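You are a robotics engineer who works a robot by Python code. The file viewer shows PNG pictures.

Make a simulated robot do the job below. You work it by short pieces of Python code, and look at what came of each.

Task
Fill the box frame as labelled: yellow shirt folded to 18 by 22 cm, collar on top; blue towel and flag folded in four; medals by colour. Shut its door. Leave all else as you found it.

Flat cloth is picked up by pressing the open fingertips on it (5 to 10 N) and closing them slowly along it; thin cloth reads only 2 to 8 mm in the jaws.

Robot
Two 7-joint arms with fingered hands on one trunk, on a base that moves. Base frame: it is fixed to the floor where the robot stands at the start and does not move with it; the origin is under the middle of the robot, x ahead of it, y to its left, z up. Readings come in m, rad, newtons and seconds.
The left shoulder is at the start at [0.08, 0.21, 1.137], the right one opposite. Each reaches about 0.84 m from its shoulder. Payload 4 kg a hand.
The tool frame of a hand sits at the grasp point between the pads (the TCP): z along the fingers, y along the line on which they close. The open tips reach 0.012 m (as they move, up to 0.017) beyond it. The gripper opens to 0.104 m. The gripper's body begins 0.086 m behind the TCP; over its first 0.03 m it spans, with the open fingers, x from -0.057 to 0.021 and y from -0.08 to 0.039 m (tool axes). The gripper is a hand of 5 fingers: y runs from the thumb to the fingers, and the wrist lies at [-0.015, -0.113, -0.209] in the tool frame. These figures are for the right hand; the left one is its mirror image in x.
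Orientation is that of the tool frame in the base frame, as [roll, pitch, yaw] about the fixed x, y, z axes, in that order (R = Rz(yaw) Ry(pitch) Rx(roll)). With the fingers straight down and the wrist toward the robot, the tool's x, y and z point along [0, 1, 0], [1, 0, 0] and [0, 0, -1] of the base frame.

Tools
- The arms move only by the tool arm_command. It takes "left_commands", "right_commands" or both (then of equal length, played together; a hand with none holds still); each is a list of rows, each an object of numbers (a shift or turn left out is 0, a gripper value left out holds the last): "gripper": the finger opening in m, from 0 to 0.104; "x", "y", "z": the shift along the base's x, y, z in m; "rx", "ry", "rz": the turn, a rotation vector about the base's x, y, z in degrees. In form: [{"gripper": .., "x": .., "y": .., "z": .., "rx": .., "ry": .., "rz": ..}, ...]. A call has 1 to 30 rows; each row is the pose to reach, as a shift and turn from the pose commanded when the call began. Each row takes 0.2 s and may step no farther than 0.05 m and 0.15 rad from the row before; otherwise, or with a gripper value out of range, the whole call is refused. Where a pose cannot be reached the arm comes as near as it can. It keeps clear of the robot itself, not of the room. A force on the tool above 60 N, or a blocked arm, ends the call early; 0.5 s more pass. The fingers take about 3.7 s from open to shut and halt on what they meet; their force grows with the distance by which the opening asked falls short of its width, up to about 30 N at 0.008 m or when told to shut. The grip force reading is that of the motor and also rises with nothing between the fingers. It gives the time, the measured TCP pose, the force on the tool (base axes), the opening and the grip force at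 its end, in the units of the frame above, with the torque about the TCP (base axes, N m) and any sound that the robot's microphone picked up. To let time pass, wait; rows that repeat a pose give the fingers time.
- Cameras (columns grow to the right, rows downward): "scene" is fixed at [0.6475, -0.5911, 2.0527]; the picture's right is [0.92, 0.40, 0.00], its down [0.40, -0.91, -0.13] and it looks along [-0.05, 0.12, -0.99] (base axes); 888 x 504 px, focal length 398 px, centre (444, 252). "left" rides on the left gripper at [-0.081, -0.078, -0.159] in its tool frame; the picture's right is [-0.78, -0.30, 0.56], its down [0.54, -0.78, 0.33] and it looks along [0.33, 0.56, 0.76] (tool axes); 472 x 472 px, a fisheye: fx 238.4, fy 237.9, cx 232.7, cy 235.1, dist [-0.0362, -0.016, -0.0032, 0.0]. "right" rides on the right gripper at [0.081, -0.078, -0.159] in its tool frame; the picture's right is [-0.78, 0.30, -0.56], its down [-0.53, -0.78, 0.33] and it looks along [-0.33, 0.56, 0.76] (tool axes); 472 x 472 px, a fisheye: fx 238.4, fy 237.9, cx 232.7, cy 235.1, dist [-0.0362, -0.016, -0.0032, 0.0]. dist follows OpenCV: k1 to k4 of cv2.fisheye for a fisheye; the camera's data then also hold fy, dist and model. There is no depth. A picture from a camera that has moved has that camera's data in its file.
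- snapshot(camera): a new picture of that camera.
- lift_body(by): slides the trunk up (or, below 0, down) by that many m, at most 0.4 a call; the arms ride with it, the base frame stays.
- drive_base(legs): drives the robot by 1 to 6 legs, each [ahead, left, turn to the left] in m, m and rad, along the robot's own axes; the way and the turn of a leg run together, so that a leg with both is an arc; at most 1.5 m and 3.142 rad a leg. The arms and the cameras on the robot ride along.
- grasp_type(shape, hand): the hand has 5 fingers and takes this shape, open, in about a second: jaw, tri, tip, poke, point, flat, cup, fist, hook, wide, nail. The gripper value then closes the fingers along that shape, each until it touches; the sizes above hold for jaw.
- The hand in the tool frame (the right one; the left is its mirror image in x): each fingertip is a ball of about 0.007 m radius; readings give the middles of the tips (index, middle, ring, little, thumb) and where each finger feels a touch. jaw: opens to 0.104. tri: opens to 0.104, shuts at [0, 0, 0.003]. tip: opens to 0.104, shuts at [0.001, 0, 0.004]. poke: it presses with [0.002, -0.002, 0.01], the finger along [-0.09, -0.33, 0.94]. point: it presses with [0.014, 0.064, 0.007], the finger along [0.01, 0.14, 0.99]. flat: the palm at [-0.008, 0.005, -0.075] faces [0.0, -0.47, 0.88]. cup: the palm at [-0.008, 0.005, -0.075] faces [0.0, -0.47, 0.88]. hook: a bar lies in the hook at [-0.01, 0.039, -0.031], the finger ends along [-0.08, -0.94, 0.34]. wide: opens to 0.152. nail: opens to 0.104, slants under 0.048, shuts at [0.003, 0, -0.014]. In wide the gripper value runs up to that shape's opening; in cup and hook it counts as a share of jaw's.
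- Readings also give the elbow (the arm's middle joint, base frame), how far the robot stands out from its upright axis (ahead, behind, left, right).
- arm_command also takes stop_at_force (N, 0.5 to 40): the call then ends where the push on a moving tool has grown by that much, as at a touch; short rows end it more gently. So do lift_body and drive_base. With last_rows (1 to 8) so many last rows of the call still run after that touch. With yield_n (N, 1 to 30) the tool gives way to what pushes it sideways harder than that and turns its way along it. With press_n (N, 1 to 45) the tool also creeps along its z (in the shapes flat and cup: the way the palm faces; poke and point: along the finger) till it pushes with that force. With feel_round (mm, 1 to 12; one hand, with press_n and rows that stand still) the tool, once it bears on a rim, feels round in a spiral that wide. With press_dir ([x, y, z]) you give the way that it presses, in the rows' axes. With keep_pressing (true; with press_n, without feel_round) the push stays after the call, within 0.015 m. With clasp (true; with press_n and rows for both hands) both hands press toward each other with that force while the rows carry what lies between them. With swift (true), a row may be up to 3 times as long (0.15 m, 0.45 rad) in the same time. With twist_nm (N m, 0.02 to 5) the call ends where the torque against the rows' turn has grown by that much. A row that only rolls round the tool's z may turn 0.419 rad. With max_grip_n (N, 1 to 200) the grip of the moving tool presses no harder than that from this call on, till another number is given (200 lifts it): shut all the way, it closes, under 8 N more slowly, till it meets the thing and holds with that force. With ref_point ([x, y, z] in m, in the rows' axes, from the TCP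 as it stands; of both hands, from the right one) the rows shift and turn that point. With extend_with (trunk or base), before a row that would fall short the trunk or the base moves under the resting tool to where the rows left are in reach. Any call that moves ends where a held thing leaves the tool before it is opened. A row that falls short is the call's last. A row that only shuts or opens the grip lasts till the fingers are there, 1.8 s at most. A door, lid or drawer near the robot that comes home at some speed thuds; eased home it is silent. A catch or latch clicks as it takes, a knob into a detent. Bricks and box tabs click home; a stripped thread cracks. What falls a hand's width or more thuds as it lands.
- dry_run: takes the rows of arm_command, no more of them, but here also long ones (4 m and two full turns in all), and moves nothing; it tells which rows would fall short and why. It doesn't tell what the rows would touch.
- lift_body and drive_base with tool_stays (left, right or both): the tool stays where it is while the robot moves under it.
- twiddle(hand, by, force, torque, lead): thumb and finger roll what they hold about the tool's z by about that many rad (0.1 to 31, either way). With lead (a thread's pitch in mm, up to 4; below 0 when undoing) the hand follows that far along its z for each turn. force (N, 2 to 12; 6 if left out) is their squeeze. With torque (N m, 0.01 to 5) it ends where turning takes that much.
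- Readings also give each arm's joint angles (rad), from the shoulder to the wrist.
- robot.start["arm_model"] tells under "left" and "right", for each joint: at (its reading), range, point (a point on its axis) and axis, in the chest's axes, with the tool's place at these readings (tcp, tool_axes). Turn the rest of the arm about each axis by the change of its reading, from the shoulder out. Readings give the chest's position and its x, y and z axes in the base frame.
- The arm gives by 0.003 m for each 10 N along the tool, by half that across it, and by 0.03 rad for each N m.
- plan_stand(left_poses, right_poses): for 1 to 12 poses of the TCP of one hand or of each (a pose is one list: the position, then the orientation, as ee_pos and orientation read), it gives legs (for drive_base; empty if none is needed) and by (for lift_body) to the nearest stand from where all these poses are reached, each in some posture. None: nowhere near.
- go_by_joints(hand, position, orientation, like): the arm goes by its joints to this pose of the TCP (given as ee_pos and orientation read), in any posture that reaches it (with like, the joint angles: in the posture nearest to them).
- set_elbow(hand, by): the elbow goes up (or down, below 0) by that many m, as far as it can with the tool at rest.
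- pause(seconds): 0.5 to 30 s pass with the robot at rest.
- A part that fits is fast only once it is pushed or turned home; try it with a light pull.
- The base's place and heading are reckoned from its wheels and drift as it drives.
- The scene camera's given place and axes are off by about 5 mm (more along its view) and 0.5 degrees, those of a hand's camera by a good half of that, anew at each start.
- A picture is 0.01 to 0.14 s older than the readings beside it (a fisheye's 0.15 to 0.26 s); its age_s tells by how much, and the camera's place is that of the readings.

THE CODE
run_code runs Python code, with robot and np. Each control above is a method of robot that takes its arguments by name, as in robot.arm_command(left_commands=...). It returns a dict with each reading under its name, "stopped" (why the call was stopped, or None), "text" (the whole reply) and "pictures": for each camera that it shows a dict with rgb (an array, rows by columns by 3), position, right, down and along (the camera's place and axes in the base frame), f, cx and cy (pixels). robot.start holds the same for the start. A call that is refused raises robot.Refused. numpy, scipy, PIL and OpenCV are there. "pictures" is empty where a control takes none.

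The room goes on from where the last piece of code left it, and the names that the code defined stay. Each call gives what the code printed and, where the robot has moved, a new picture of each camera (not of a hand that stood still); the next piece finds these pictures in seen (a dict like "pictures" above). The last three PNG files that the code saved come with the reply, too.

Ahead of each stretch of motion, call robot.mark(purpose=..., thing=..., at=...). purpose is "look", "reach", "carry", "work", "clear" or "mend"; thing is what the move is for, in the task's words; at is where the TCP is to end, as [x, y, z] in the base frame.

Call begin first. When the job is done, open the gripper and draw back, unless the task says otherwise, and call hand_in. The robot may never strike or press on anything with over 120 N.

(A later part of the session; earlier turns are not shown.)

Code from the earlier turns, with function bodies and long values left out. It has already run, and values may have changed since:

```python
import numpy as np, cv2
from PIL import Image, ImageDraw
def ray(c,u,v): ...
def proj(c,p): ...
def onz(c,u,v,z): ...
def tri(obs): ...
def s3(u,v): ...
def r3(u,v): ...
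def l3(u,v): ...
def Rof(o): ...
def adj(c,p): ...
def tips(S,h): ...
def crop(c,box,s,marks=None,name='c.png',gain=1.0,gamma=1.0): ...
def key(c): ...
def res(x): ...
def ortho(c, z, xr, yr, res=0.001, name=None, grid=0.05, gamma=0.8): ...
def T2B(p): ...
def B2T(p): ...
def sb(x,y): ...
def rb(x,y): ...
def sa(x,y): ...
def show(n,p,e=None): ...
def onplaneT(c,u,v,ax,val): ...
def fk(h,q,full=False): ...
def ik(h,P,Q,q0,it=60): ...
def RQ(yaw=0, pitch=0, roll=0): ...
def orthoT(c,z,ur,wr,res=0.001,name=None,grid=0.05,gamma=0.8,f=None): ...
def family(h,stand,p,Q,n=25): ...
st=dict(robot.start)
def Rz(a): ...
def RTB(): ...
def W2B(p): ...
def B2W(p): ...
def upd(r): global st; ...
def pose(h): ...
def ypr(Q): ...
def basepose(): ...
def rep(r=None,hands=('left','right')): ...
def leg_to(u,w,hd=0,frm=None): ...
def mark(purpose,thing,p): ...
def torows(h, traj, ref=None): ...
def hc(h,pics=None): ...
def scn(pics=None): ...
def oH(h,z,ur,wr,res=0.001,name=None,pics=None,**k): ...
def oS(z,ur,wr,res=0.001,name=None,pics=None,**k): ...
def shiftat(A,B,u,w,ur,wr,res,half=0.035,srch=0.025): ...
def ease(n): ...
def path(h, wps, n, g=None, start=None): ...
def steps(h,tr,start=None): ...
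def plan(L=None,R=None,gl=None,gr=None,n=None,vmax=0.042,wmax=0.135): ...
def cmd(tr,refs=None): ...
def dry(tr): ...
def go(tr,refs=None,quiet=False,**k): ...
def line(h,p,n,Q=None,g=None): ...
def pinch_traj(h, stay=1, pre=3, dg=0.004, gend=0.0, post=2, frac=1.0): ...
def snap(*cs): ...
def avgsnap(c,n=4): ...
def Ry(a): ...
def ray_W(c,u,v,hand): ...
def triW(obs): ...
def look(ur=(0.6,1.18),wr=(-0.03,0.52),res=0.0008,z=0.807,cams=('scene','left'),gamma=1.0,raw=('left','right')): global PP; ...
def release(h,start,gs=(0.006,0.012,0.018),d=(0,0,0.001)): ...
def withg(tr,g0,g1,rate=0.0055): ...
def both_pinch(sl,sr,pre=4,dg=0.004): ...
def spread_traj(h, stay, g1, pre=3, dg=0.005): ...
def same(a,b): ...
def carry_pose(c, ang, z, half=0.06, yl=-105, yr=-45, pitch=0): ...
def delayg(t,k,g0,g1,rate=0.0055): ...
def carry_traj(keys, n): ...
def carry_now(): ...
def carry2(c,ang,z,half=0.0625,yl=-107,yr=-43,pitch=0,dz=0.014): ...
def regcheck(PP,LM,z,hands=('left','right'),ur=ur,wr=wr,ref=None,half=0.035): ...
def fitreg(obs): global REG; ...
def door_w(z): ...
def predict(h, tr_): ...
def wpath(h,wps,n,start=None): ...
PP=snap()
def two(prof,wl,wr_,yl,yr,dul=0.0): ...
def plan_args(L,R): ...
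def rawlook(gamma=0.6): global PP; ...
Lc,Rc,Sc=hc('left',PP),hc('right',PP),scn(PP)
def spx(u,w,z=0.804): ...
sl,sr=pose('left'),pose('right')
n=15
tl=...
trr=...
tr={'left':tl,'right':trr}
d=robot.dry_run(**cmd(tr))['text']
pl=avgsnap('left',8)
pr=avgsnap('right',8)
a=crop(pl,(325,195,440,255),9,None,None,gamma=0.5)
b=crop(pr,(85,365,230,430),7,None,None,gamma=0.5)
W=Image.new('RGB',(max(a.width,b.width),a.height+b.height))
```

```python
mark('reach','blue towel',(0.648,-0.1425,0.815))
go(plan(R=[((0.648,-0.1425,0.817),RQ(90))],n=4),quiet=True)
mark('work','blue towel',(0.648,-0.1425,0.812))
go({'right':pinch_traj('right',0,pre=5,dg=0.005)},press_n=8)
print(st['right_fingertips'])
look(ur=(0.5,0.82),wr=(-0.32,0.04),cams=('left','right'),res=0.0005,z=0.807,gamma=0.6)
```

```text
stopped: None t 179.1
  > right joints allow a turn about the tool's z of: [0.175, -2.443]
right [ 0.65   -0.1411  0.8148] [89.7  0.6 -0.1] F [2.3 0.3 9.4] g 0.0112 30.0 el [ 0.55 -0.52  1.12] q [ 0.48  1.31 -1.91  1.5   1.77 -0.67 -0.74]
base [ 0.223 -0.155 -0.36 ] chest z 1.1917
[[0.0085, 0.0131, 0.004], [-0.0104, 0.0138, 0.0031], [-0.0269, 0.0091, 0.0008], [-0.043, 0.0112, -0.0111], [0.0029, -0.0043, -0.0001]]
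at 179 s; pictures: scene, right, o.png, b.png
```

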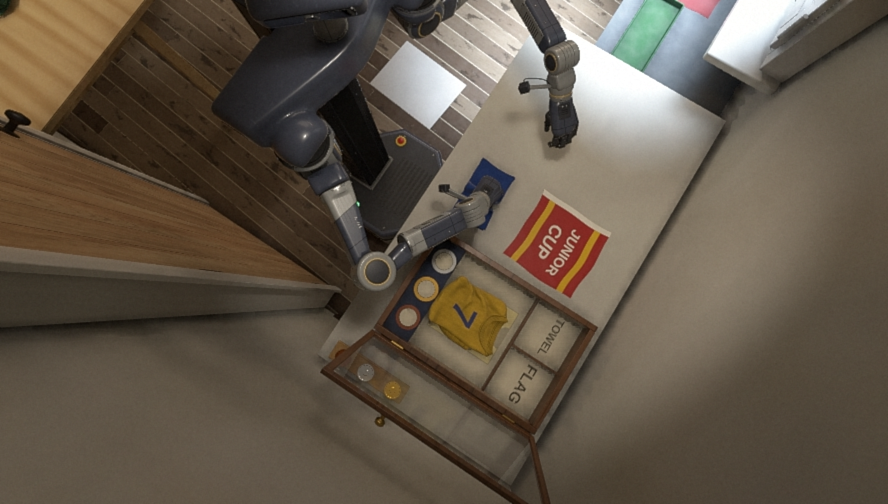

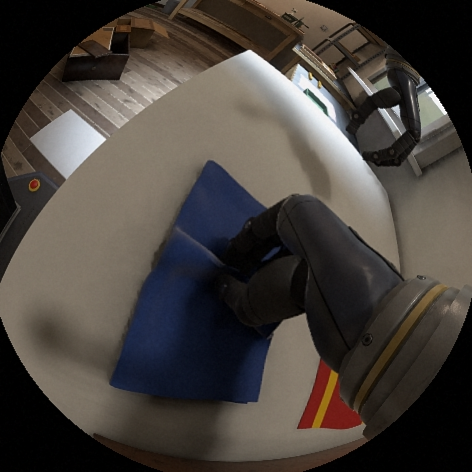

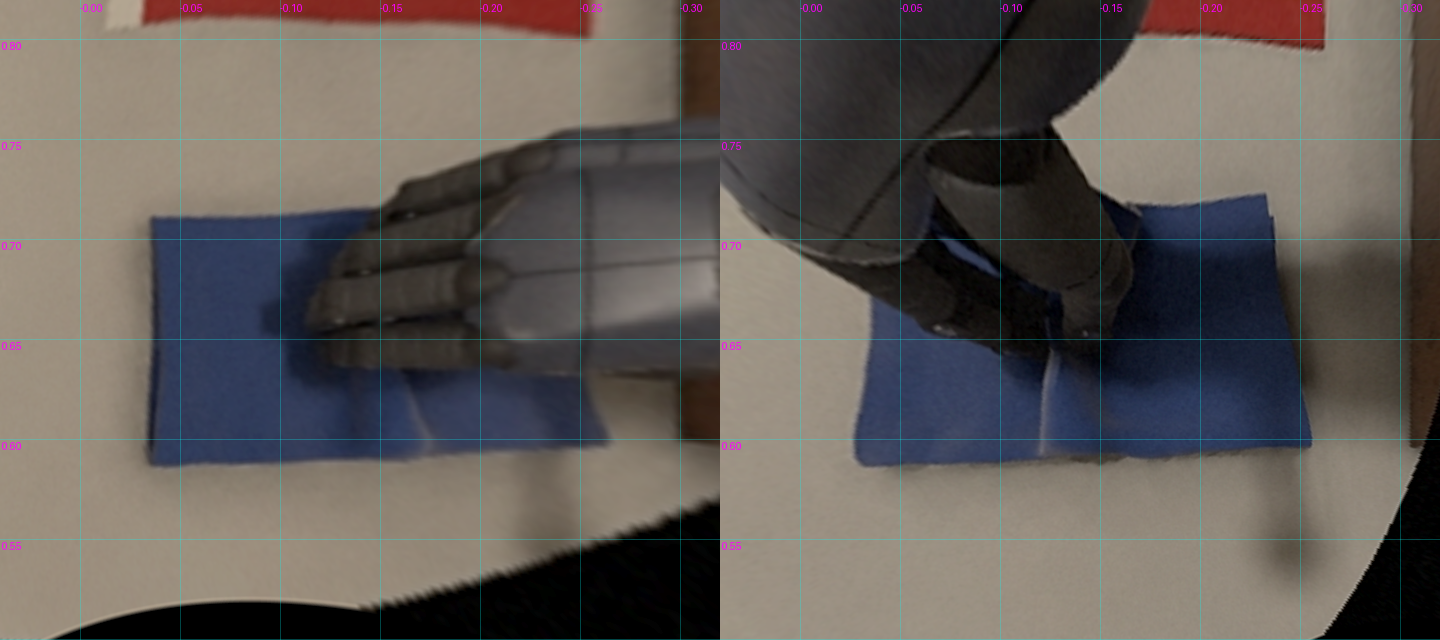

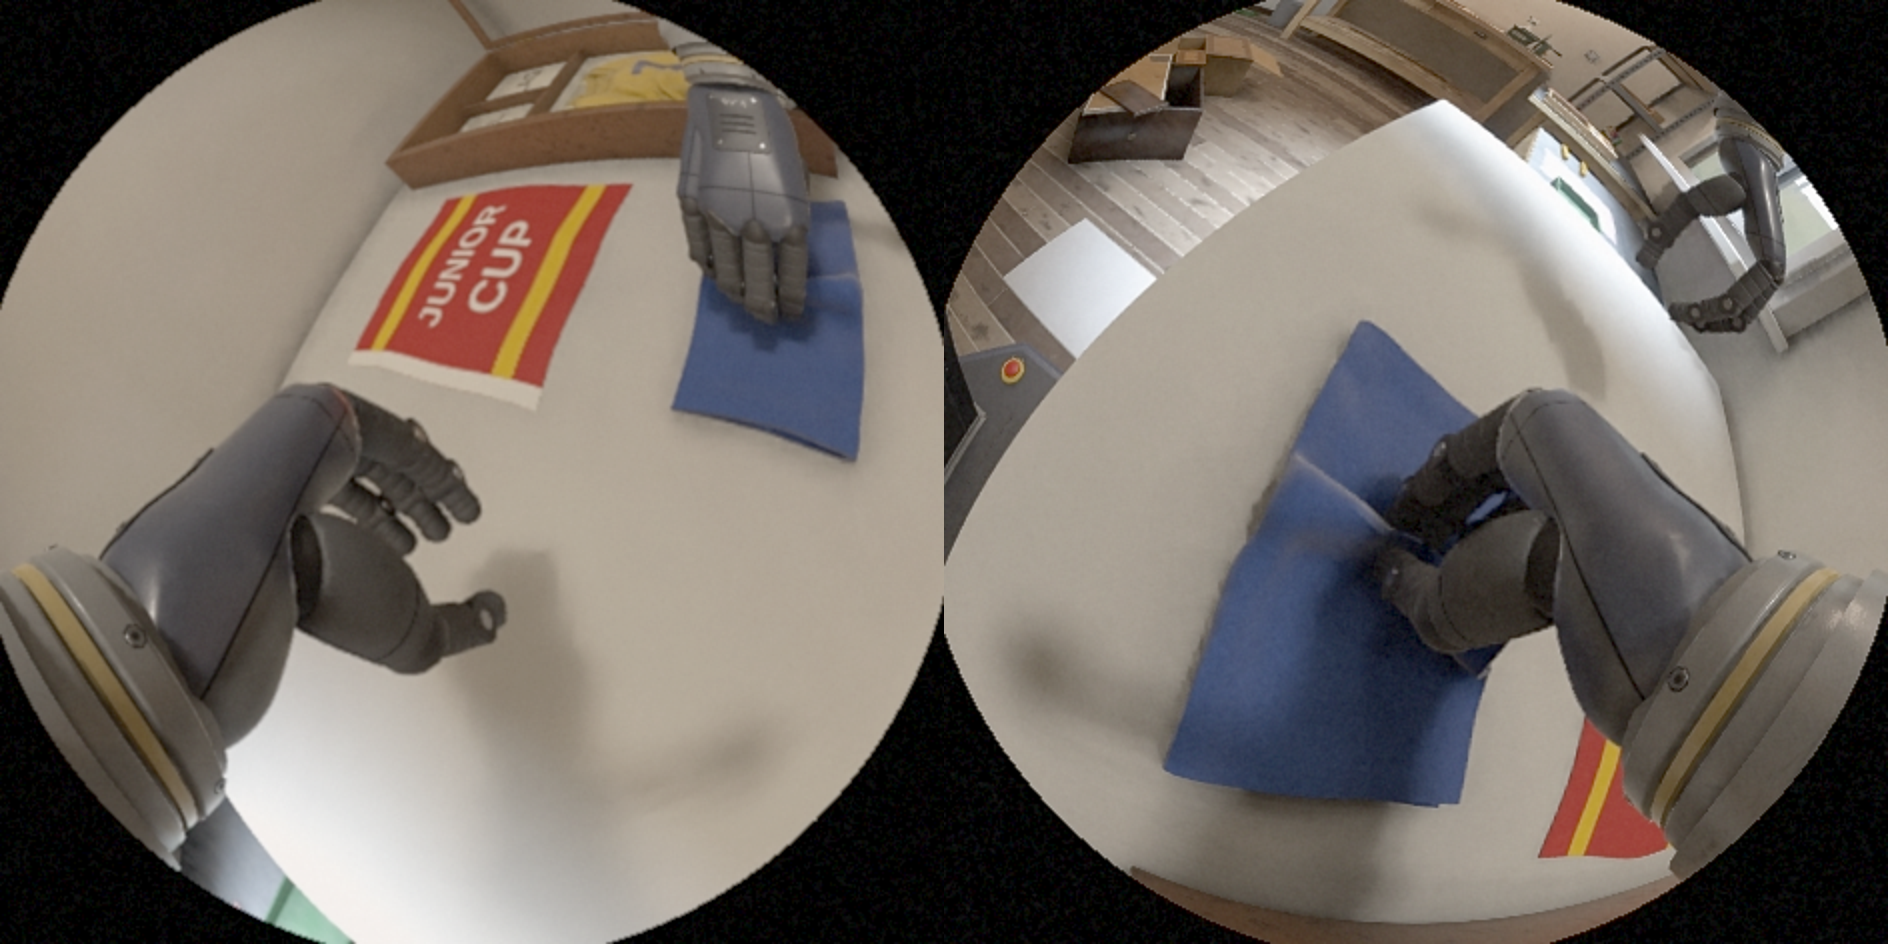

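```python
tr=plan(R=[((0.65,-0.141,0.89),RQ(90)),((0.675,-0.155,0.975),RQ(72)),((0.79,-0.26,1.02),Ry(14)@RQ(32)),((0.92,-0.365,1.025),Ry(30)@RQ(0))],vmax=0.032,wmax=0.13)
d=robot.dry_run(**cmd(tr))['text'];print(len(tr['right']),d.split('\nright fingertips')[0])
print([tuple(e[0].round(2)) for e in predict('right',tr['right'])][::3])
if d.startswith('every'):
    mark('carry','blue towel',tr['right'][-1][0])
    go(tr);rawlook()
```

```text
22 every row is in reach
[(np.float64(0.55), np.float64(-0.52), np.float64(1.13)), (np.float64(0.55), np.float64(-0.53), np.float64(1.16)), (np.float64(0.55), np.float64(-0.54), np.float64(1.22)), (np.float64(0.52), np.float64(-0.55), np.float64(1.28)), (np.float64(0.5), np.float64(-0.56), np.float64(1.31)), (np.float64(0.49), np.float64(-0.58), np.float64(1.28)), (np.float64(0.5), np.float64(-0.59), np.float64(1.23)), (np.float64(0.5), np.float64(-0.59), np.float64(1.2))]
stopped: None t 183.9
  > right joints allow a turn about the tool's z of: [2.618, -0.349]
right [ 0.9189 -0.3664  1.0199] [ 0.1 29.7 -0.1] F [ 1.3 -1.3 -1.4] g 0.0052 30.0 el [ 0.5  -0.59  1.16] q [ 0.78  1.46 -1.61  1.49  0.43 -0.77  1.2 ]
base [ 0.223 -0.155 -0.36 ] chest z 1.1917
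at 184 s; pictures: scene, right, b.png
```

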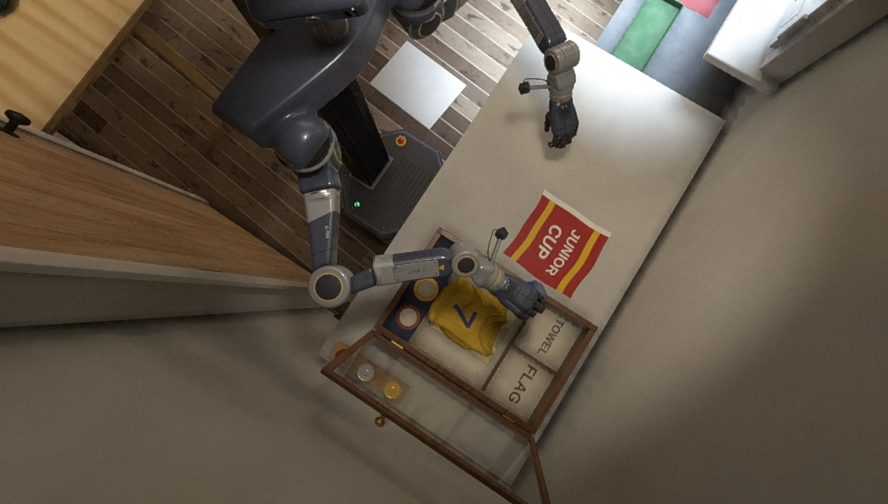

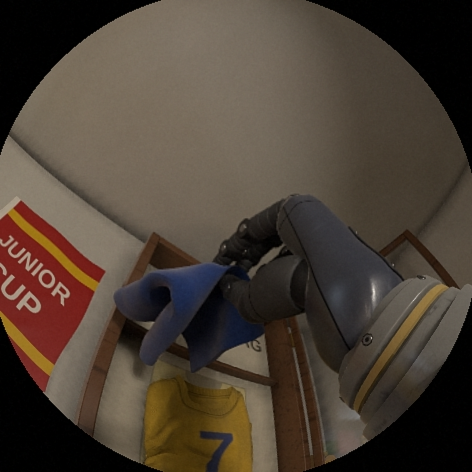

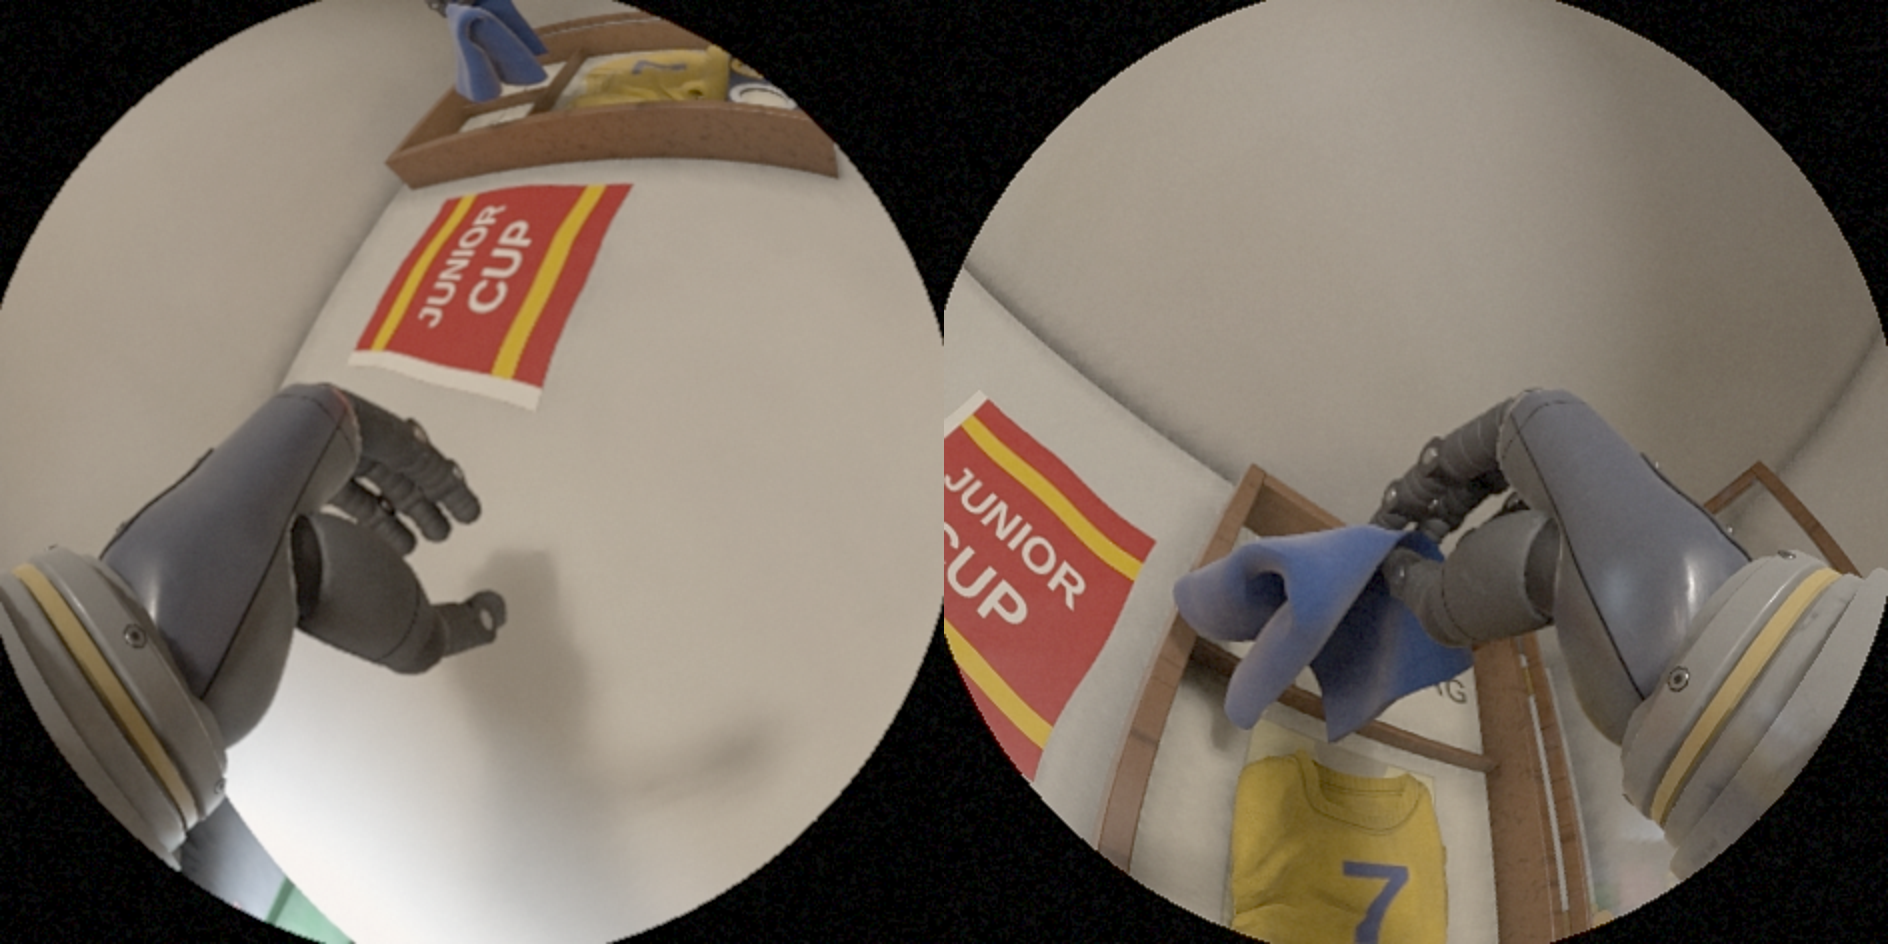

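```python
import inspect
PP=snap()
rep()
Image.fromarray(np.hstack([np.array(crop(PP[h],(0,0,472,472),2,None,None,gamma=0.8)) for h in ('left','right')])).save('b.png')
crop(PP['scene'],(300,0,750,330),4,None,'c.png')
```

```text
left [0.7307 0.0901 0.9149] [-39.7   0.1  -0.1] F [1.1 1.4 2.8] g 0.0291 0.1 el [0.4  0.34 1.14] q [ 1.2   1.39 -1.65  1.68  1.53 -0.88 -0.26]
right [ 0.9189 -0.3664  1.0199] [ 0.1 29.7 -0.1] F [ 1.3 -1.3 -1.4] g 0.0052 30.0 el [ 0.5  -0.59  1.16] q [ 0.78  1.46 -1.61  1.49  0.43 -0.77  1.2 ]
base [ 0.223 -0.155 -0.36 ] chest z 1.1917
at 186 s; pictures: b.png, c.png
```

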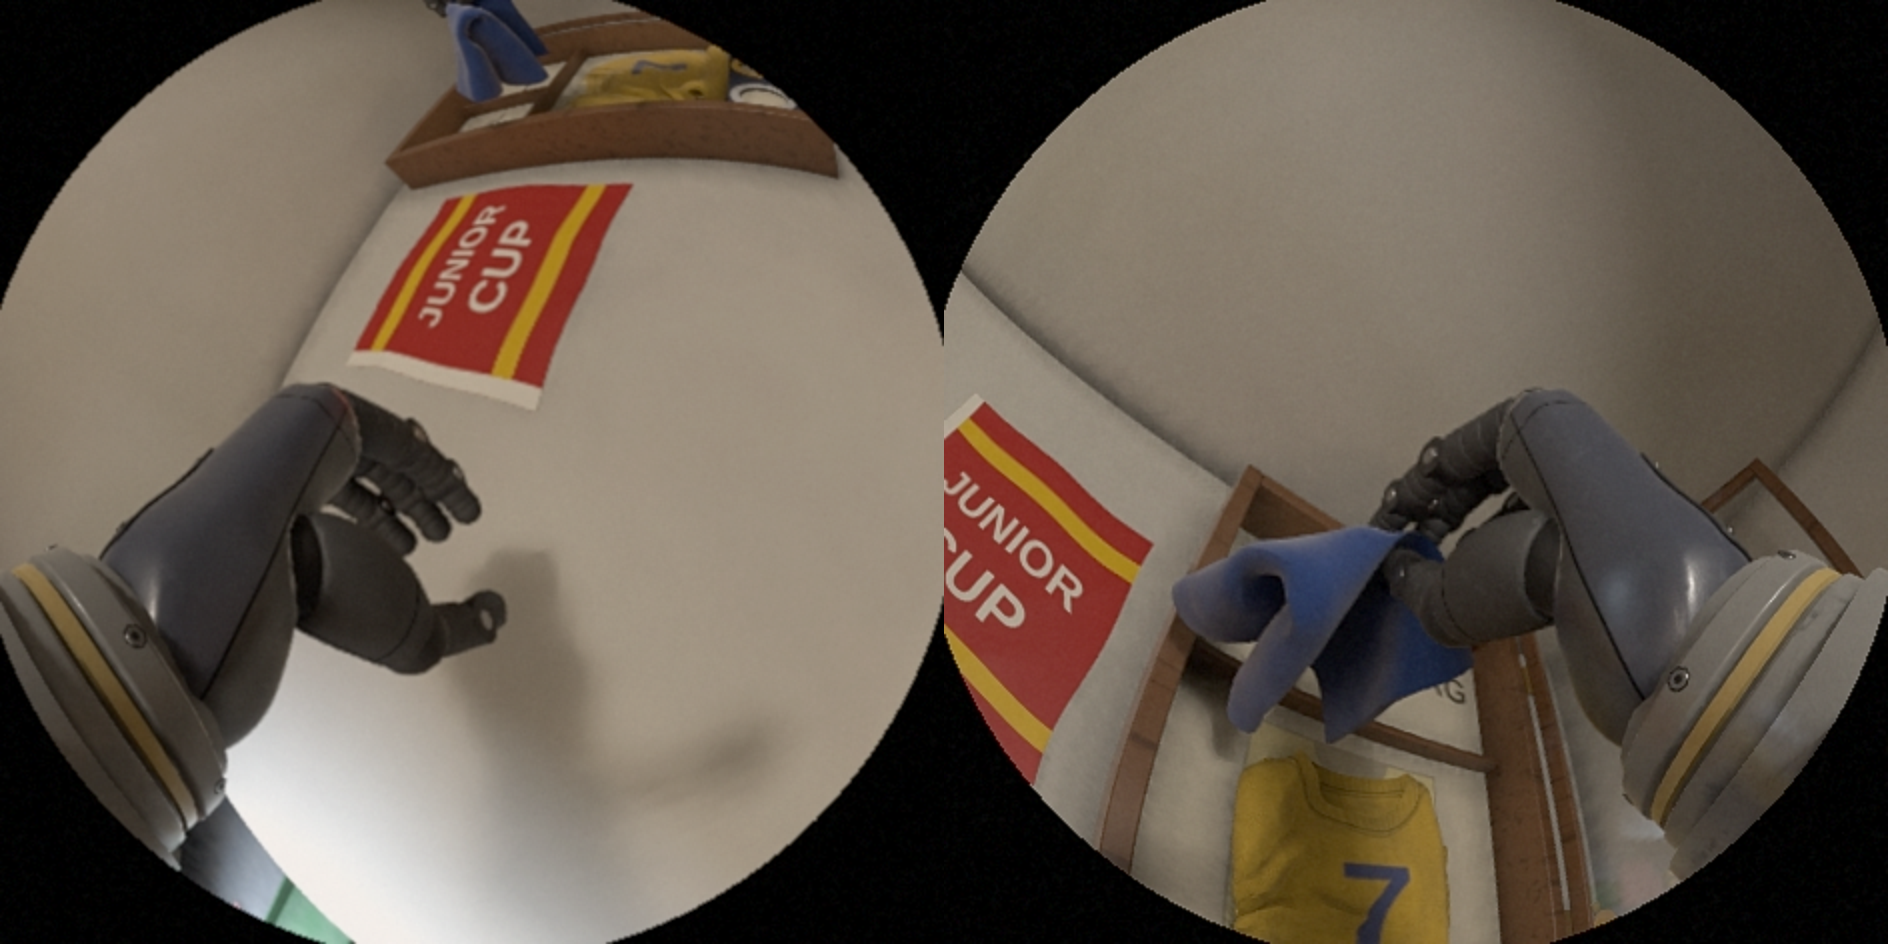

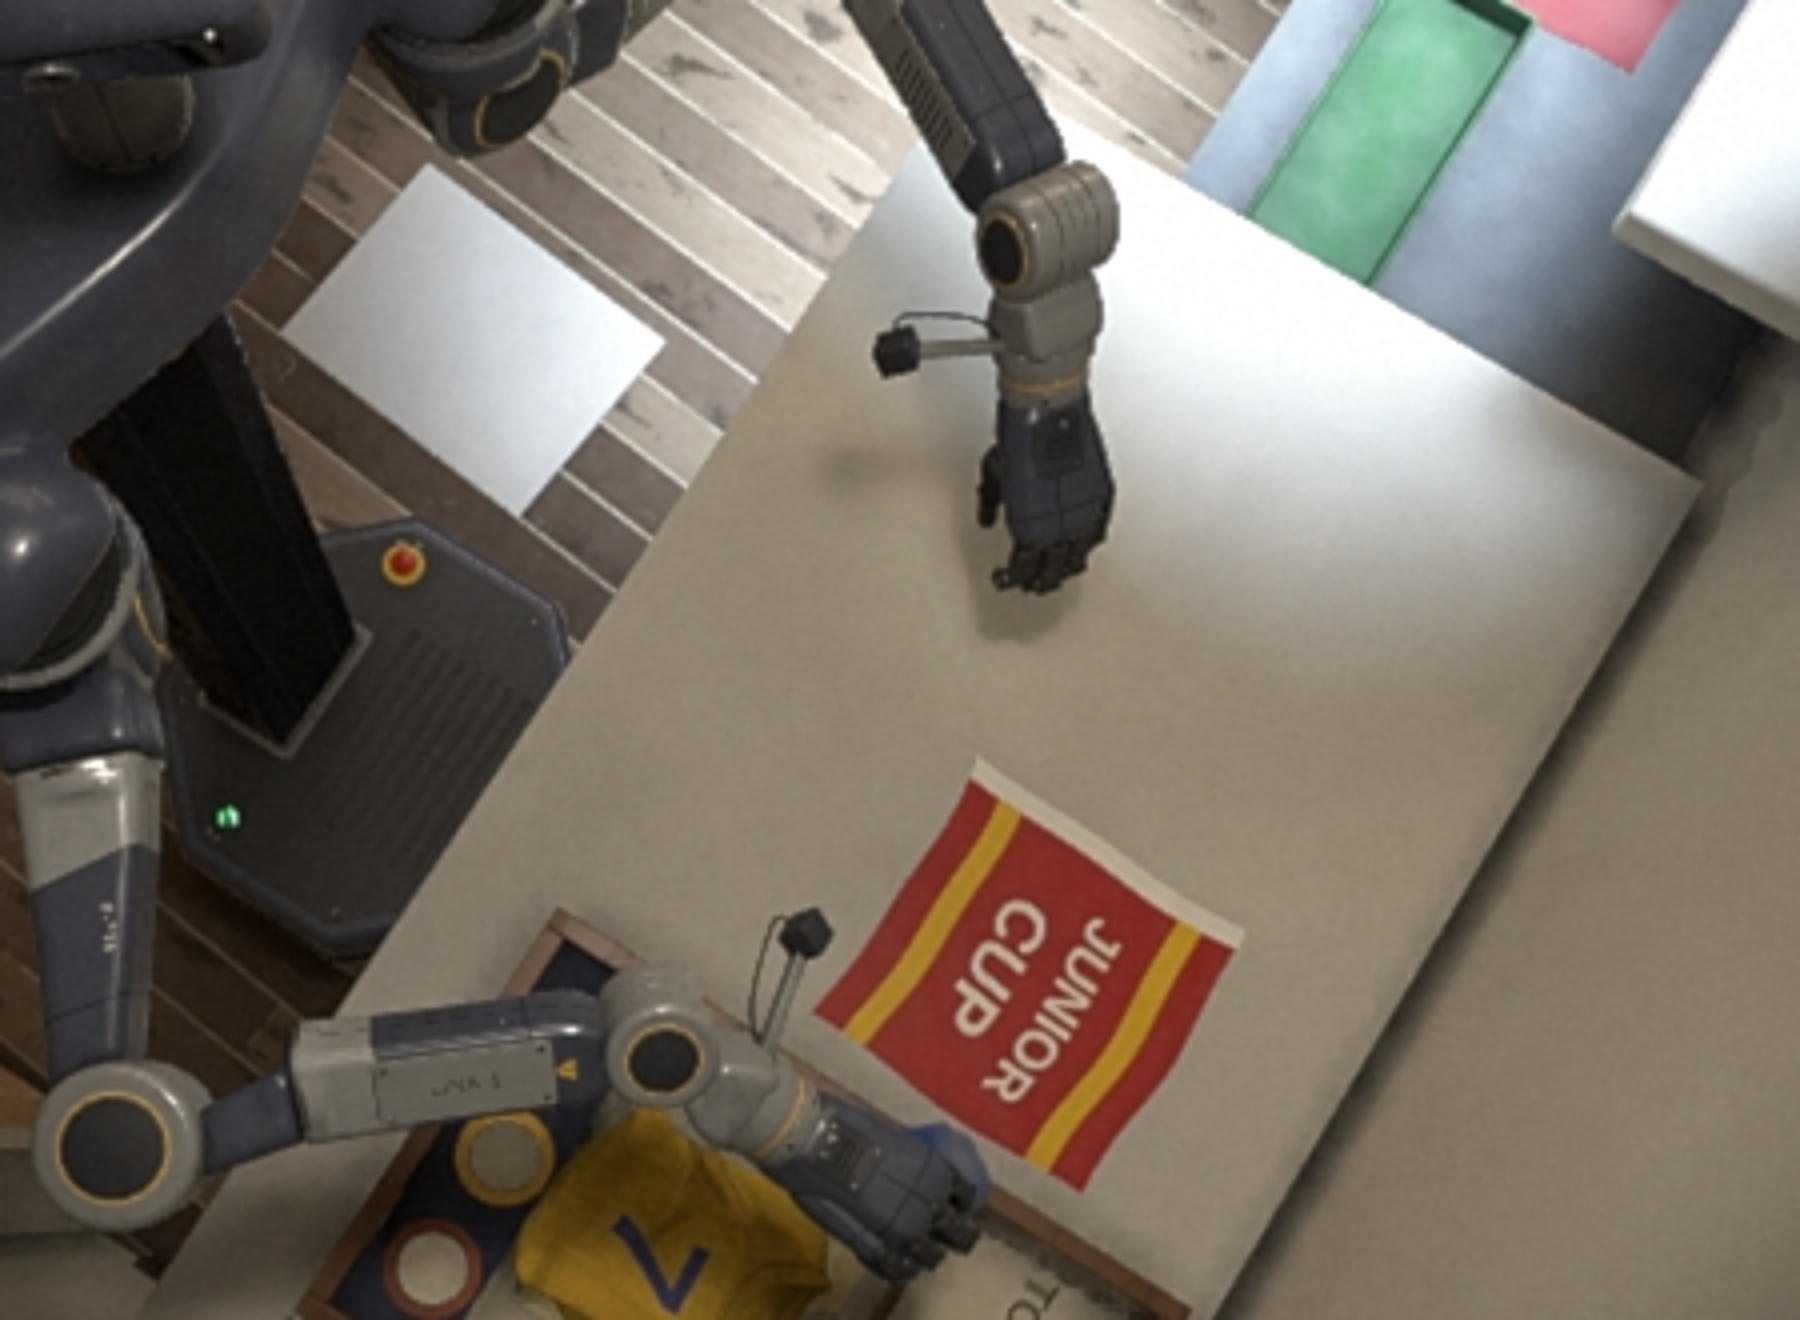

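```python
print([l for l in robot.snapshot(camera='scene')['text'].split('\n')][:30])
leg=leg_to(0.33,-0.19,0);print(leg)
mark('carry','blue towel',(1.026,-0.40,1.02))
r=robot.drive_base(legs=[leg]);rep(r)
PP=snap()
ur=(0.55,1.18);wr=(-0.70,0.05)
obs=regcheck(PP,[(0.96,-0.1),(0.91,-0.18),(1.03,-0.04),(1.03,-0.25),(0.81,-0.24),(0.85,-0.04)],0.803,ur=ur,wr=wr)
Image.fromarray(np.hstack([np.array(crop(PP[h],(0,0,472,472),2,None,None,gamma=0.8)) for h in ('left','right')])).save('b.png')
```

```text
['taken']
[0.1067501034282368, -0.03485591113616787, 0.0062749427597865795]
stopped: None t 188.1
left [0.8335 0.0589 0.915 ] [-39.3   0.1  -0.2] F [-1.7 -0.4  1. ] g 0.0291 0.1 el [0.5  0.3  1.14] q [ 1.2   1.39 -1.65  1.68  1.53 -0.88 -0.26]
right [ 1.0254 -0.3962  1.0206] [ 0.8 29.6 -0.1] F [ 1.3 -1.  -1.2] g 0.0052 29.6 el [ 0.61 -0.62  1.16] q [ 0.78  1.46 -1.61  1.49  0.44 -0.77  1.19]
base [ 0.331 -0.192 -0.016] chest z 1.1917
left (0.96, -0.1) [0.002 0.    0.986]
left (0.91, -0.18) [0.002 0.    0.983]
left (1.03, -0.25) [0.003 0.    0.966]
left (0.81, -0.24) [ 0.001 -0.001  0.977]
left (0.85, -0.04) [0.002 0.001 0.971]
right (1.03, -0.25) [ 0.003 -0.002  0.948]
at 188 s; pictures: scene, right, left, b.png
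```

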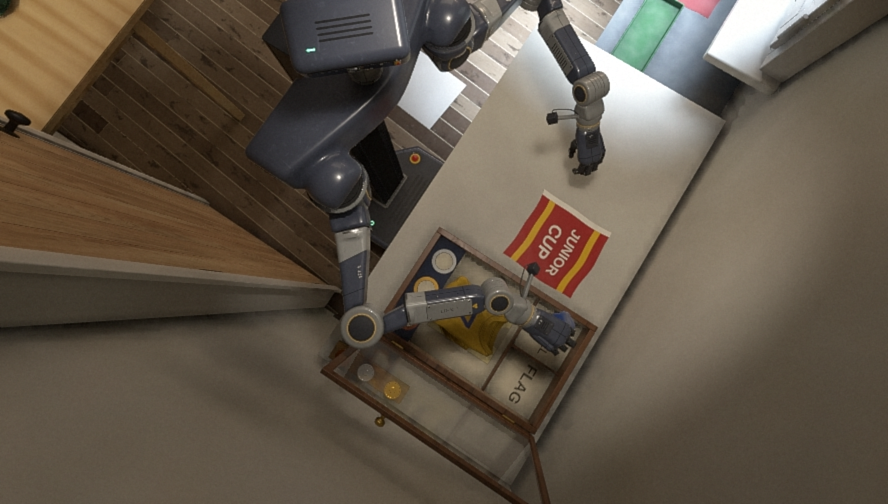

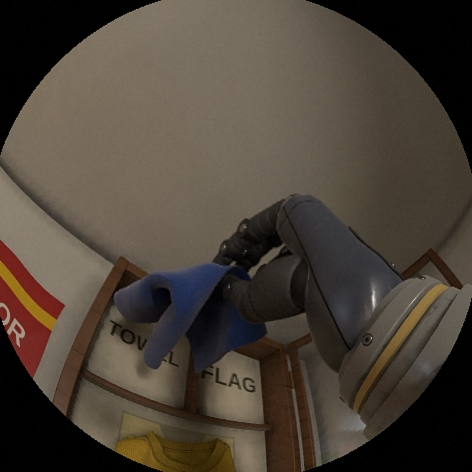

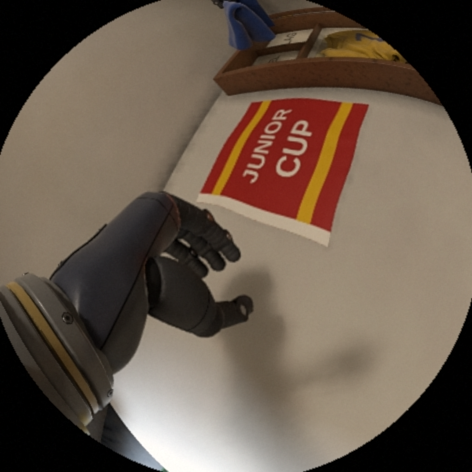

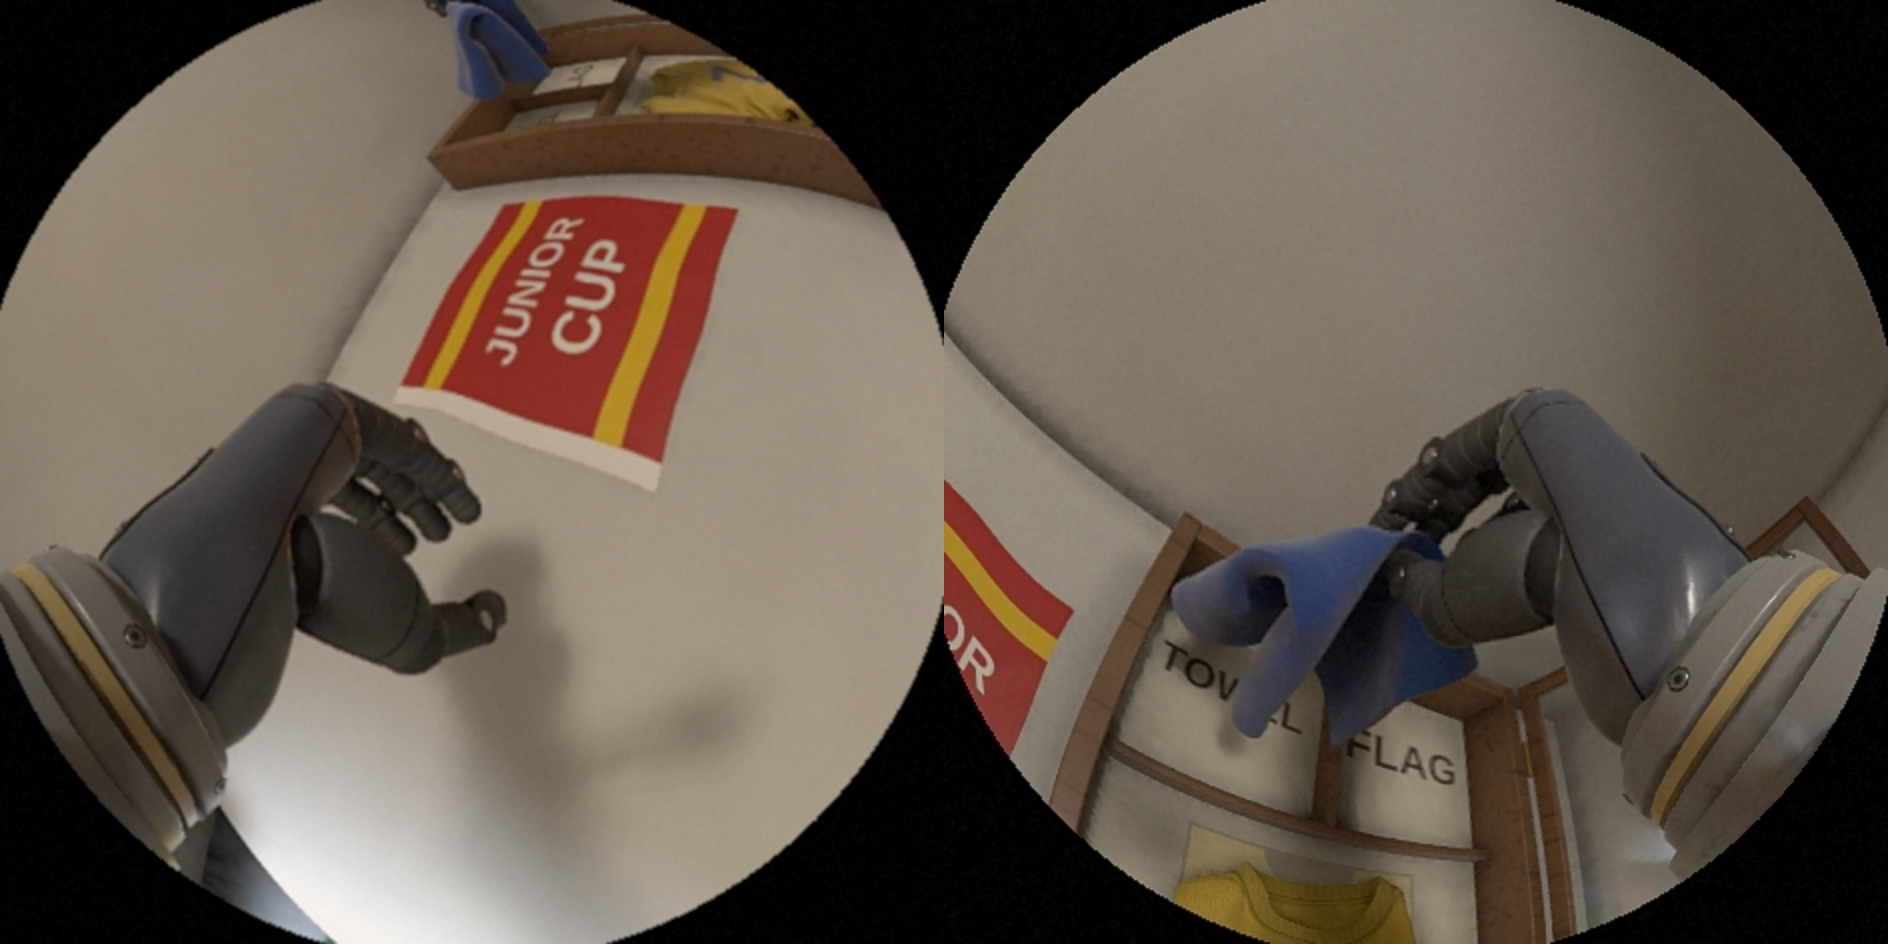

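```python
fitreg(obs)
PP=snap();PP['left']=avgsnap('left');PP['right']=avgsnap('right')
cl=hc('left',PP);cr=hc('right',PP)
a=crop(PP['left'],(200,0,310,70),9,None,None,gamma=0.6)
b=crop(PP['right'],(100,245,290,385),5,None,None,gamma=0.6)
im=Image.new('RGB',(a.width+b.width,max(a.height,b.height)));im.paste(a,(0,0));im.paste(b,(a.width,0));im.save('c.png')
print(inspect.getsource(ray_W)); print(pose('right'))
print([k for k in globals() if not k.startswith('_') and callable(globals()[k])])
```

```text
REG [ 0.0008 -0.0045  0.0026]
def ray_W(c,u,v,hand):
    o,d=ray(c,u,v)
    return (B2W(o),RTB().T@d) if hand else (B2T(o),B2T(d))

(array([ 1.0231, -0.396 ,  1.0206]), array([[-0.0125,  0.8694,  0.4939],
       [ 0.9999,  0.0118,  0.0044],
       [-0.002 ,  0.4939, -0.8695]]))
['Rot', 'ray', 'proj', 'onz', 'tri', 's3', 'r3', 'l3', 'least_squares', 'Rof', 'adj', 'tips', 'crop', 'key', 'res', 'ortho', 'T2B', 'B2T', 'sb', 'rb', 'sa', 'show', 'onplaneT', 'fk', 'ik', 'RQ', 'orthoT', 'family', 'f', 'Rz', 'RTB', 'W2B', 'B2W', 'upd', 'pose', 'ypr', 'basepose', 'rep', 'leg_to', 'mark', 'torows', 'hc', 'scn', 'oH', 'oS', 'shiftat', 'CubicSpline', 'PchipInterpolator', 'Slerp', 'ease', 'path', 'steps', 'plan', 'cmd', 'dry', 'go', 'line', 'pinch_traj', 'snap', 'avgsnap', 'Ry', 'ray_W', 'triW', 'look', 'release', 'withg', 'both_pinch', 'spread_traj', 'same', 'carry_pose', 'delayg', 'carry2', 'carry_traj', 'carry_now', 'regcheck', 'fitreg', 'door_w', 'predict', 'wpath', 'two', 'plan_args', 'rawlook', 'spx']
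at 190 s; pictures: c.png
```

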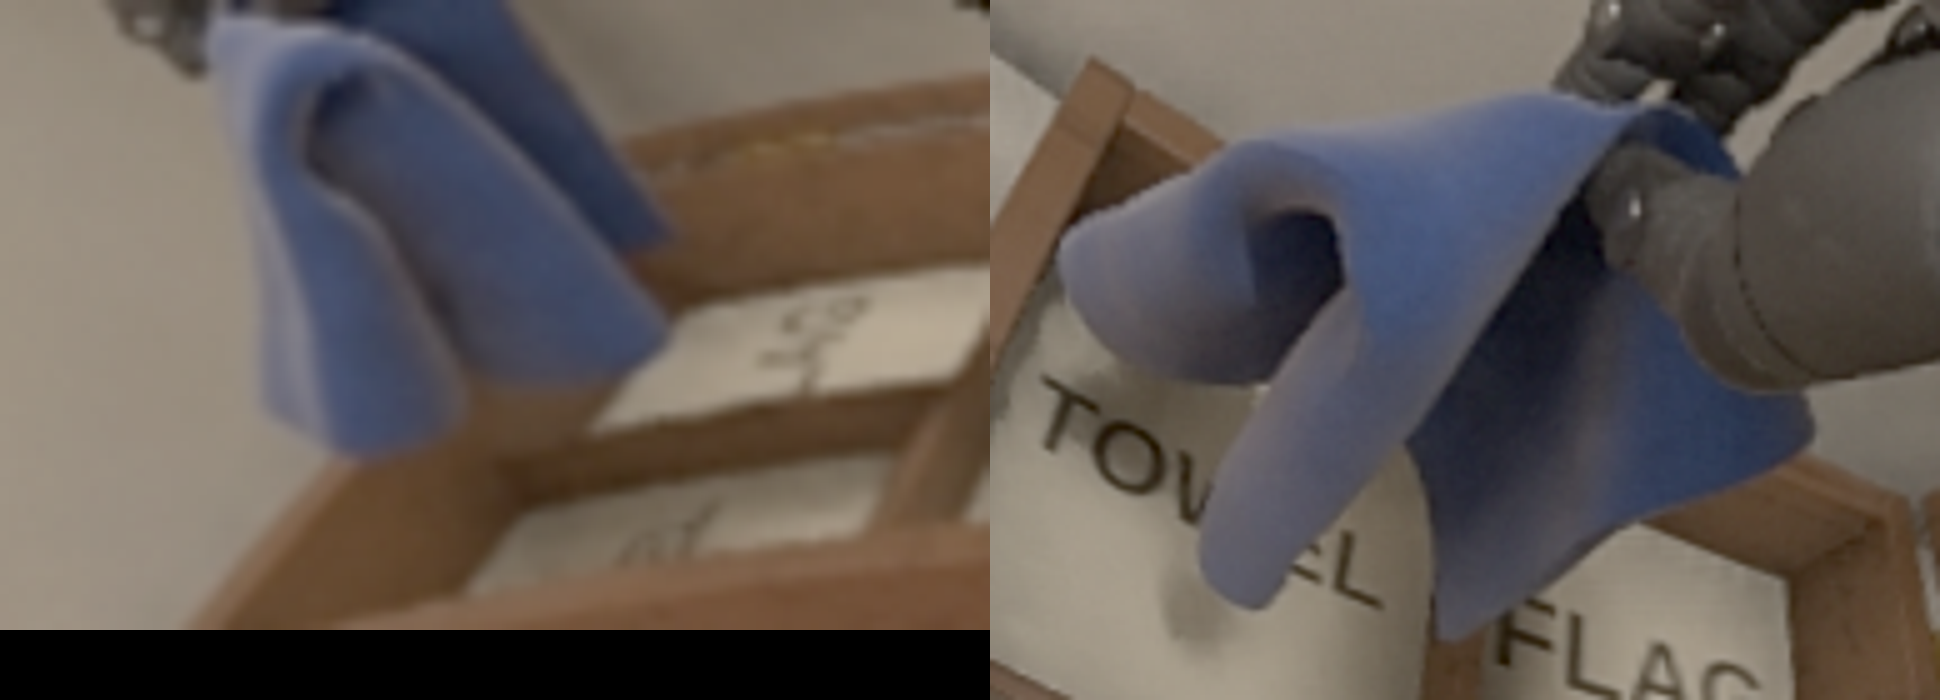

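```python
for a,b in [((273.4,36.7),(150.5,365.5)),((273.9,26.2),(191.5,372.5)),((237.3,49.5),(114.5,296.5)),((251.2,45),(135,320)),((240,8),(160,285))]:
    print(triW([(cl,*a),(cr,*b)]))
# far table edge / wall foot
Image.fromarray(np.hstack([np.array(oS(0.801,(0.9,1.3),(-0.5,0.3),0.001,pics=PP)[0]),np.array(oH('left',0.801,(0.9,1.3),(-0.5,0.3),0.001,pics=PP)[0])])).save('o.png')
o,d=ray_W(cr,263,331,True);print([ (o+d*t).round(3) for t in (0.24,0.27,0.3,0.33)])
```

```text
(array([ 0.9882, -0.3931,  0.8975]), [0.0009, 0.0009])
(array([ 0.9939, -0.4356,  0.9107]), [0.0018, 0.0018])
(array([ 1.0397, -0.328 ,  0.9136]), [0.0026, 0.0026])
(array([ 1.0309, -0.3615,  0.9022]), [0.0, 0.0])
(array([ 0.9872, -0.3501,  1.0066]), [0.0058, 0.0058])
[array([ 1.017, -0.464,  0.994]), array([ 1.035, -0.482,  0.978]), array([ 1.052, -0.5  ,  0.962]), array([ 1.07 , -0.518,  0.946])]
at 190 s; pictures: o.png
```

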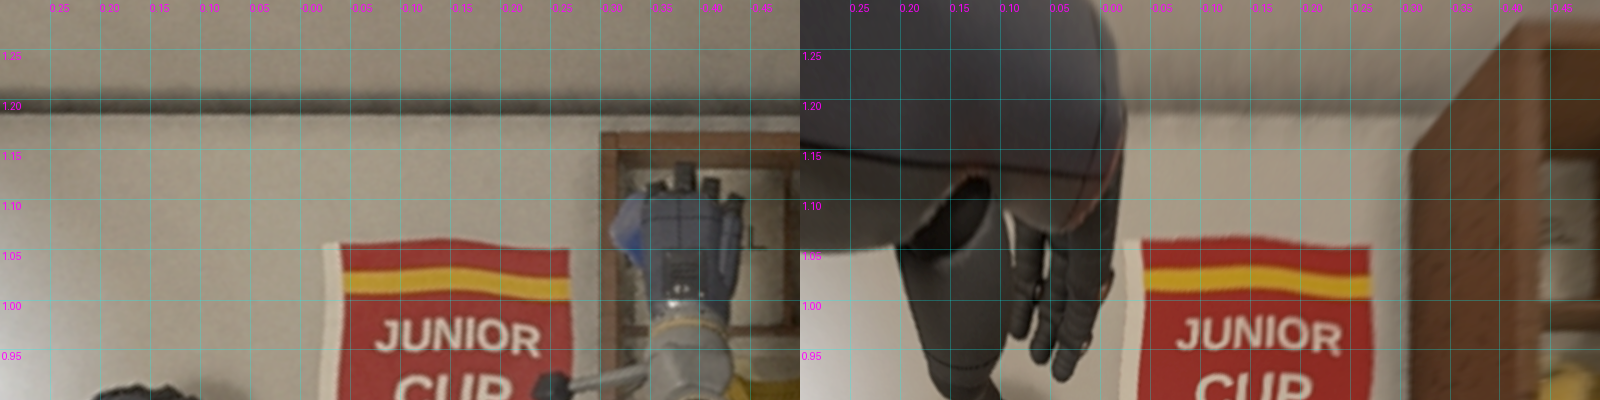

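```python
import time
wps=[((1.10,-0.399,1.02),Ry(40)@RQ(0)),((1.155,-0.40,1.005),Ry(48)@RQ(0))]
tr=plan(R=wps,vmax=0.025)
print(len(tr['right']),robot.dry_run(**cmd(tr))['text'])
for x in predict('right',tr['right']): print(x[0].round(3),x[1].round(3),round(x[2],4),x[3].round(2))
print([ (j['range']) for j in robot.start['arm_model']['right']['joints']] if 'joints' in robot.start['arm_model']['right'] else robot.start['arm_model']['right'])
```

```text
7 every row is in reach
right fingertips at the last pose, as now bent (base frame): [[1.086, -0.58, 1.011], [1.087, -0.6, 1.013], [1.075, -0.615, 1.009], [1.064, -0.629, 1.018], [1.073, -0.59, 1.004]]
[ 0.61  -0.618  1.155] [ 0.83  -0.414  1.141] 0.0 [ 0.76  1.44 -1.61  1.43  0.4  -0.73  1.2 ]
[ 0.616 -0.61   1.145] [ 0.844 -0.414  1.131] 0.0 [ 0.72  1.41 -1.59  1.36  0.32 -0.68  1.23]
[ 0.624 -0.598  1.133] [ 0.861 -0.414  1.119] 0.0 [ 0.67  1.37 -1.57  1.27  0.21 -0.62  1.27]
[ 0.633 -0.584  1.119] [ 0.881 -0.414  1.106] 0.0 [ 0.62  1.33 -1.53  1.15  0.09 -0.55  1.32]
[ 0.64  -0.567  1.102] [ 0.899 -0.415  1.089] 0.0001 [ 0.55  1.27 -1.46  1.03 -0.08 -0.48  1.39]
[ 0.645 -0.549  1.086] [ 0.914 -0.415  1.072] 0.0001 [ 0.49  1.22 -1.38  0.92 -0.25 -0.4   1.47]
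[ 0.648 -0.535  1.074] [ 0.924 -0.415  1.061] 0.0001 [ 0.44  1.18 -1.3   0.83 -0.41 -0.35  1.55]
{'at': [1.41668, 1.78914, -0.49585, 1.33413, 1.55195, -2.01324, 0.03299], 'range': [[-1.8675, 1.8675], [-1.15192, 2.16421], [-2.56563, 2.56563], [0.03491, 2.56563], [-2.86234, 2.86234], [-2.00713, 2.00713], [-3.00197, 3.00197]], 'point': [[0.0772, -0.2082, 0.0706], [0.0774, -0.2083, 0.0006], [0.0908, -0.295, 0.0203], [0.1134, -0.5028, 0.049], [0.1569, -0.48, 0.1338], [0.2511, -0.4741, 0.3147], [0.2934, -0.4741, 0.2589]], 'axis': [[0.0023, -0.0015, -1.0], [-0.9881, -0.1535, -0.002], [0.1493, -0.9643, 0.2185], [-0.886, -0.0324, 0.4626], [0.4618, 0.0293, 0.8865], [0.0255, -0.9995, 0.0197], [0.6036, -0.0003, -0.7973]], 'slides': [False, False, False, False, False, False, False], 'tcp': [0.365, -0.4591, 0.1057], 'tool_axes': [[0.0009, 1.0, 0.0002], [1.0, -0.0009, 0.0022], [0.0022, 0.0002, -1.0]]}
at 190 s; pictures: scene
```

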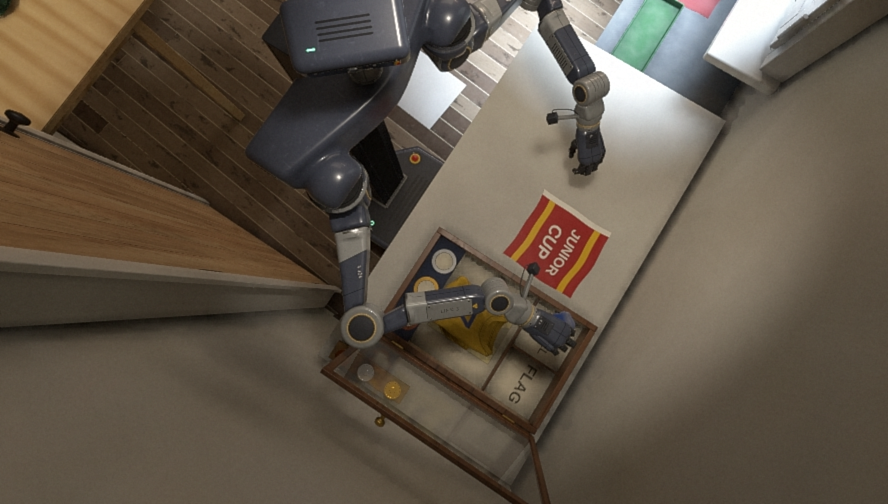

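```python
wps=[((1.10,-0.399,1.02),Ry(38)@RQ(0)),((1.152,-0.40,1.005),Ry(45)@RQ(0))]
tr=plan(R=wps,vmax=0.022)
mark('carry','blue towel',(1.152,-0.40,1.005))
r=go(tr)
PP=snap();PP['left']=avgsnap('left');PP['right']=avgsnap('right')
def two_crops(bl=(150,0,330,110),sl=5,br=(80,230,320,420),sr=4,g=0.6):
    a=crop(PP['left'],bl,sl,None,None,gamma=g);b=crop(PP['right'],br,sr,None,None,gamma=g)
    im=Image.new('RGB',(a.width+b.width,max(a.height,b.height)));im.paste(a,(0,0));im.paste(b,(a.width,0));im.save('c.png')
two_crops()
```

```text
stopped: None t 192.6
  > right joints allow a turn about the tool's z of: [1.571, -1.222]
right [ 1.1517 -0.4002  1.0055] [ 0.1 44.9  0. ] F [ 1.3 -1.  -0.9] g 0.0049 30.5 el [ 0.65 -0.55  1.09] q [ 0.47  1.24 -1.38  0.87 -0.19 -0.39  1.42]
base [ 0.329 -0.192 -0.043] chest z 1.1913
at 193 s; pictures: scene, right, c.png
```

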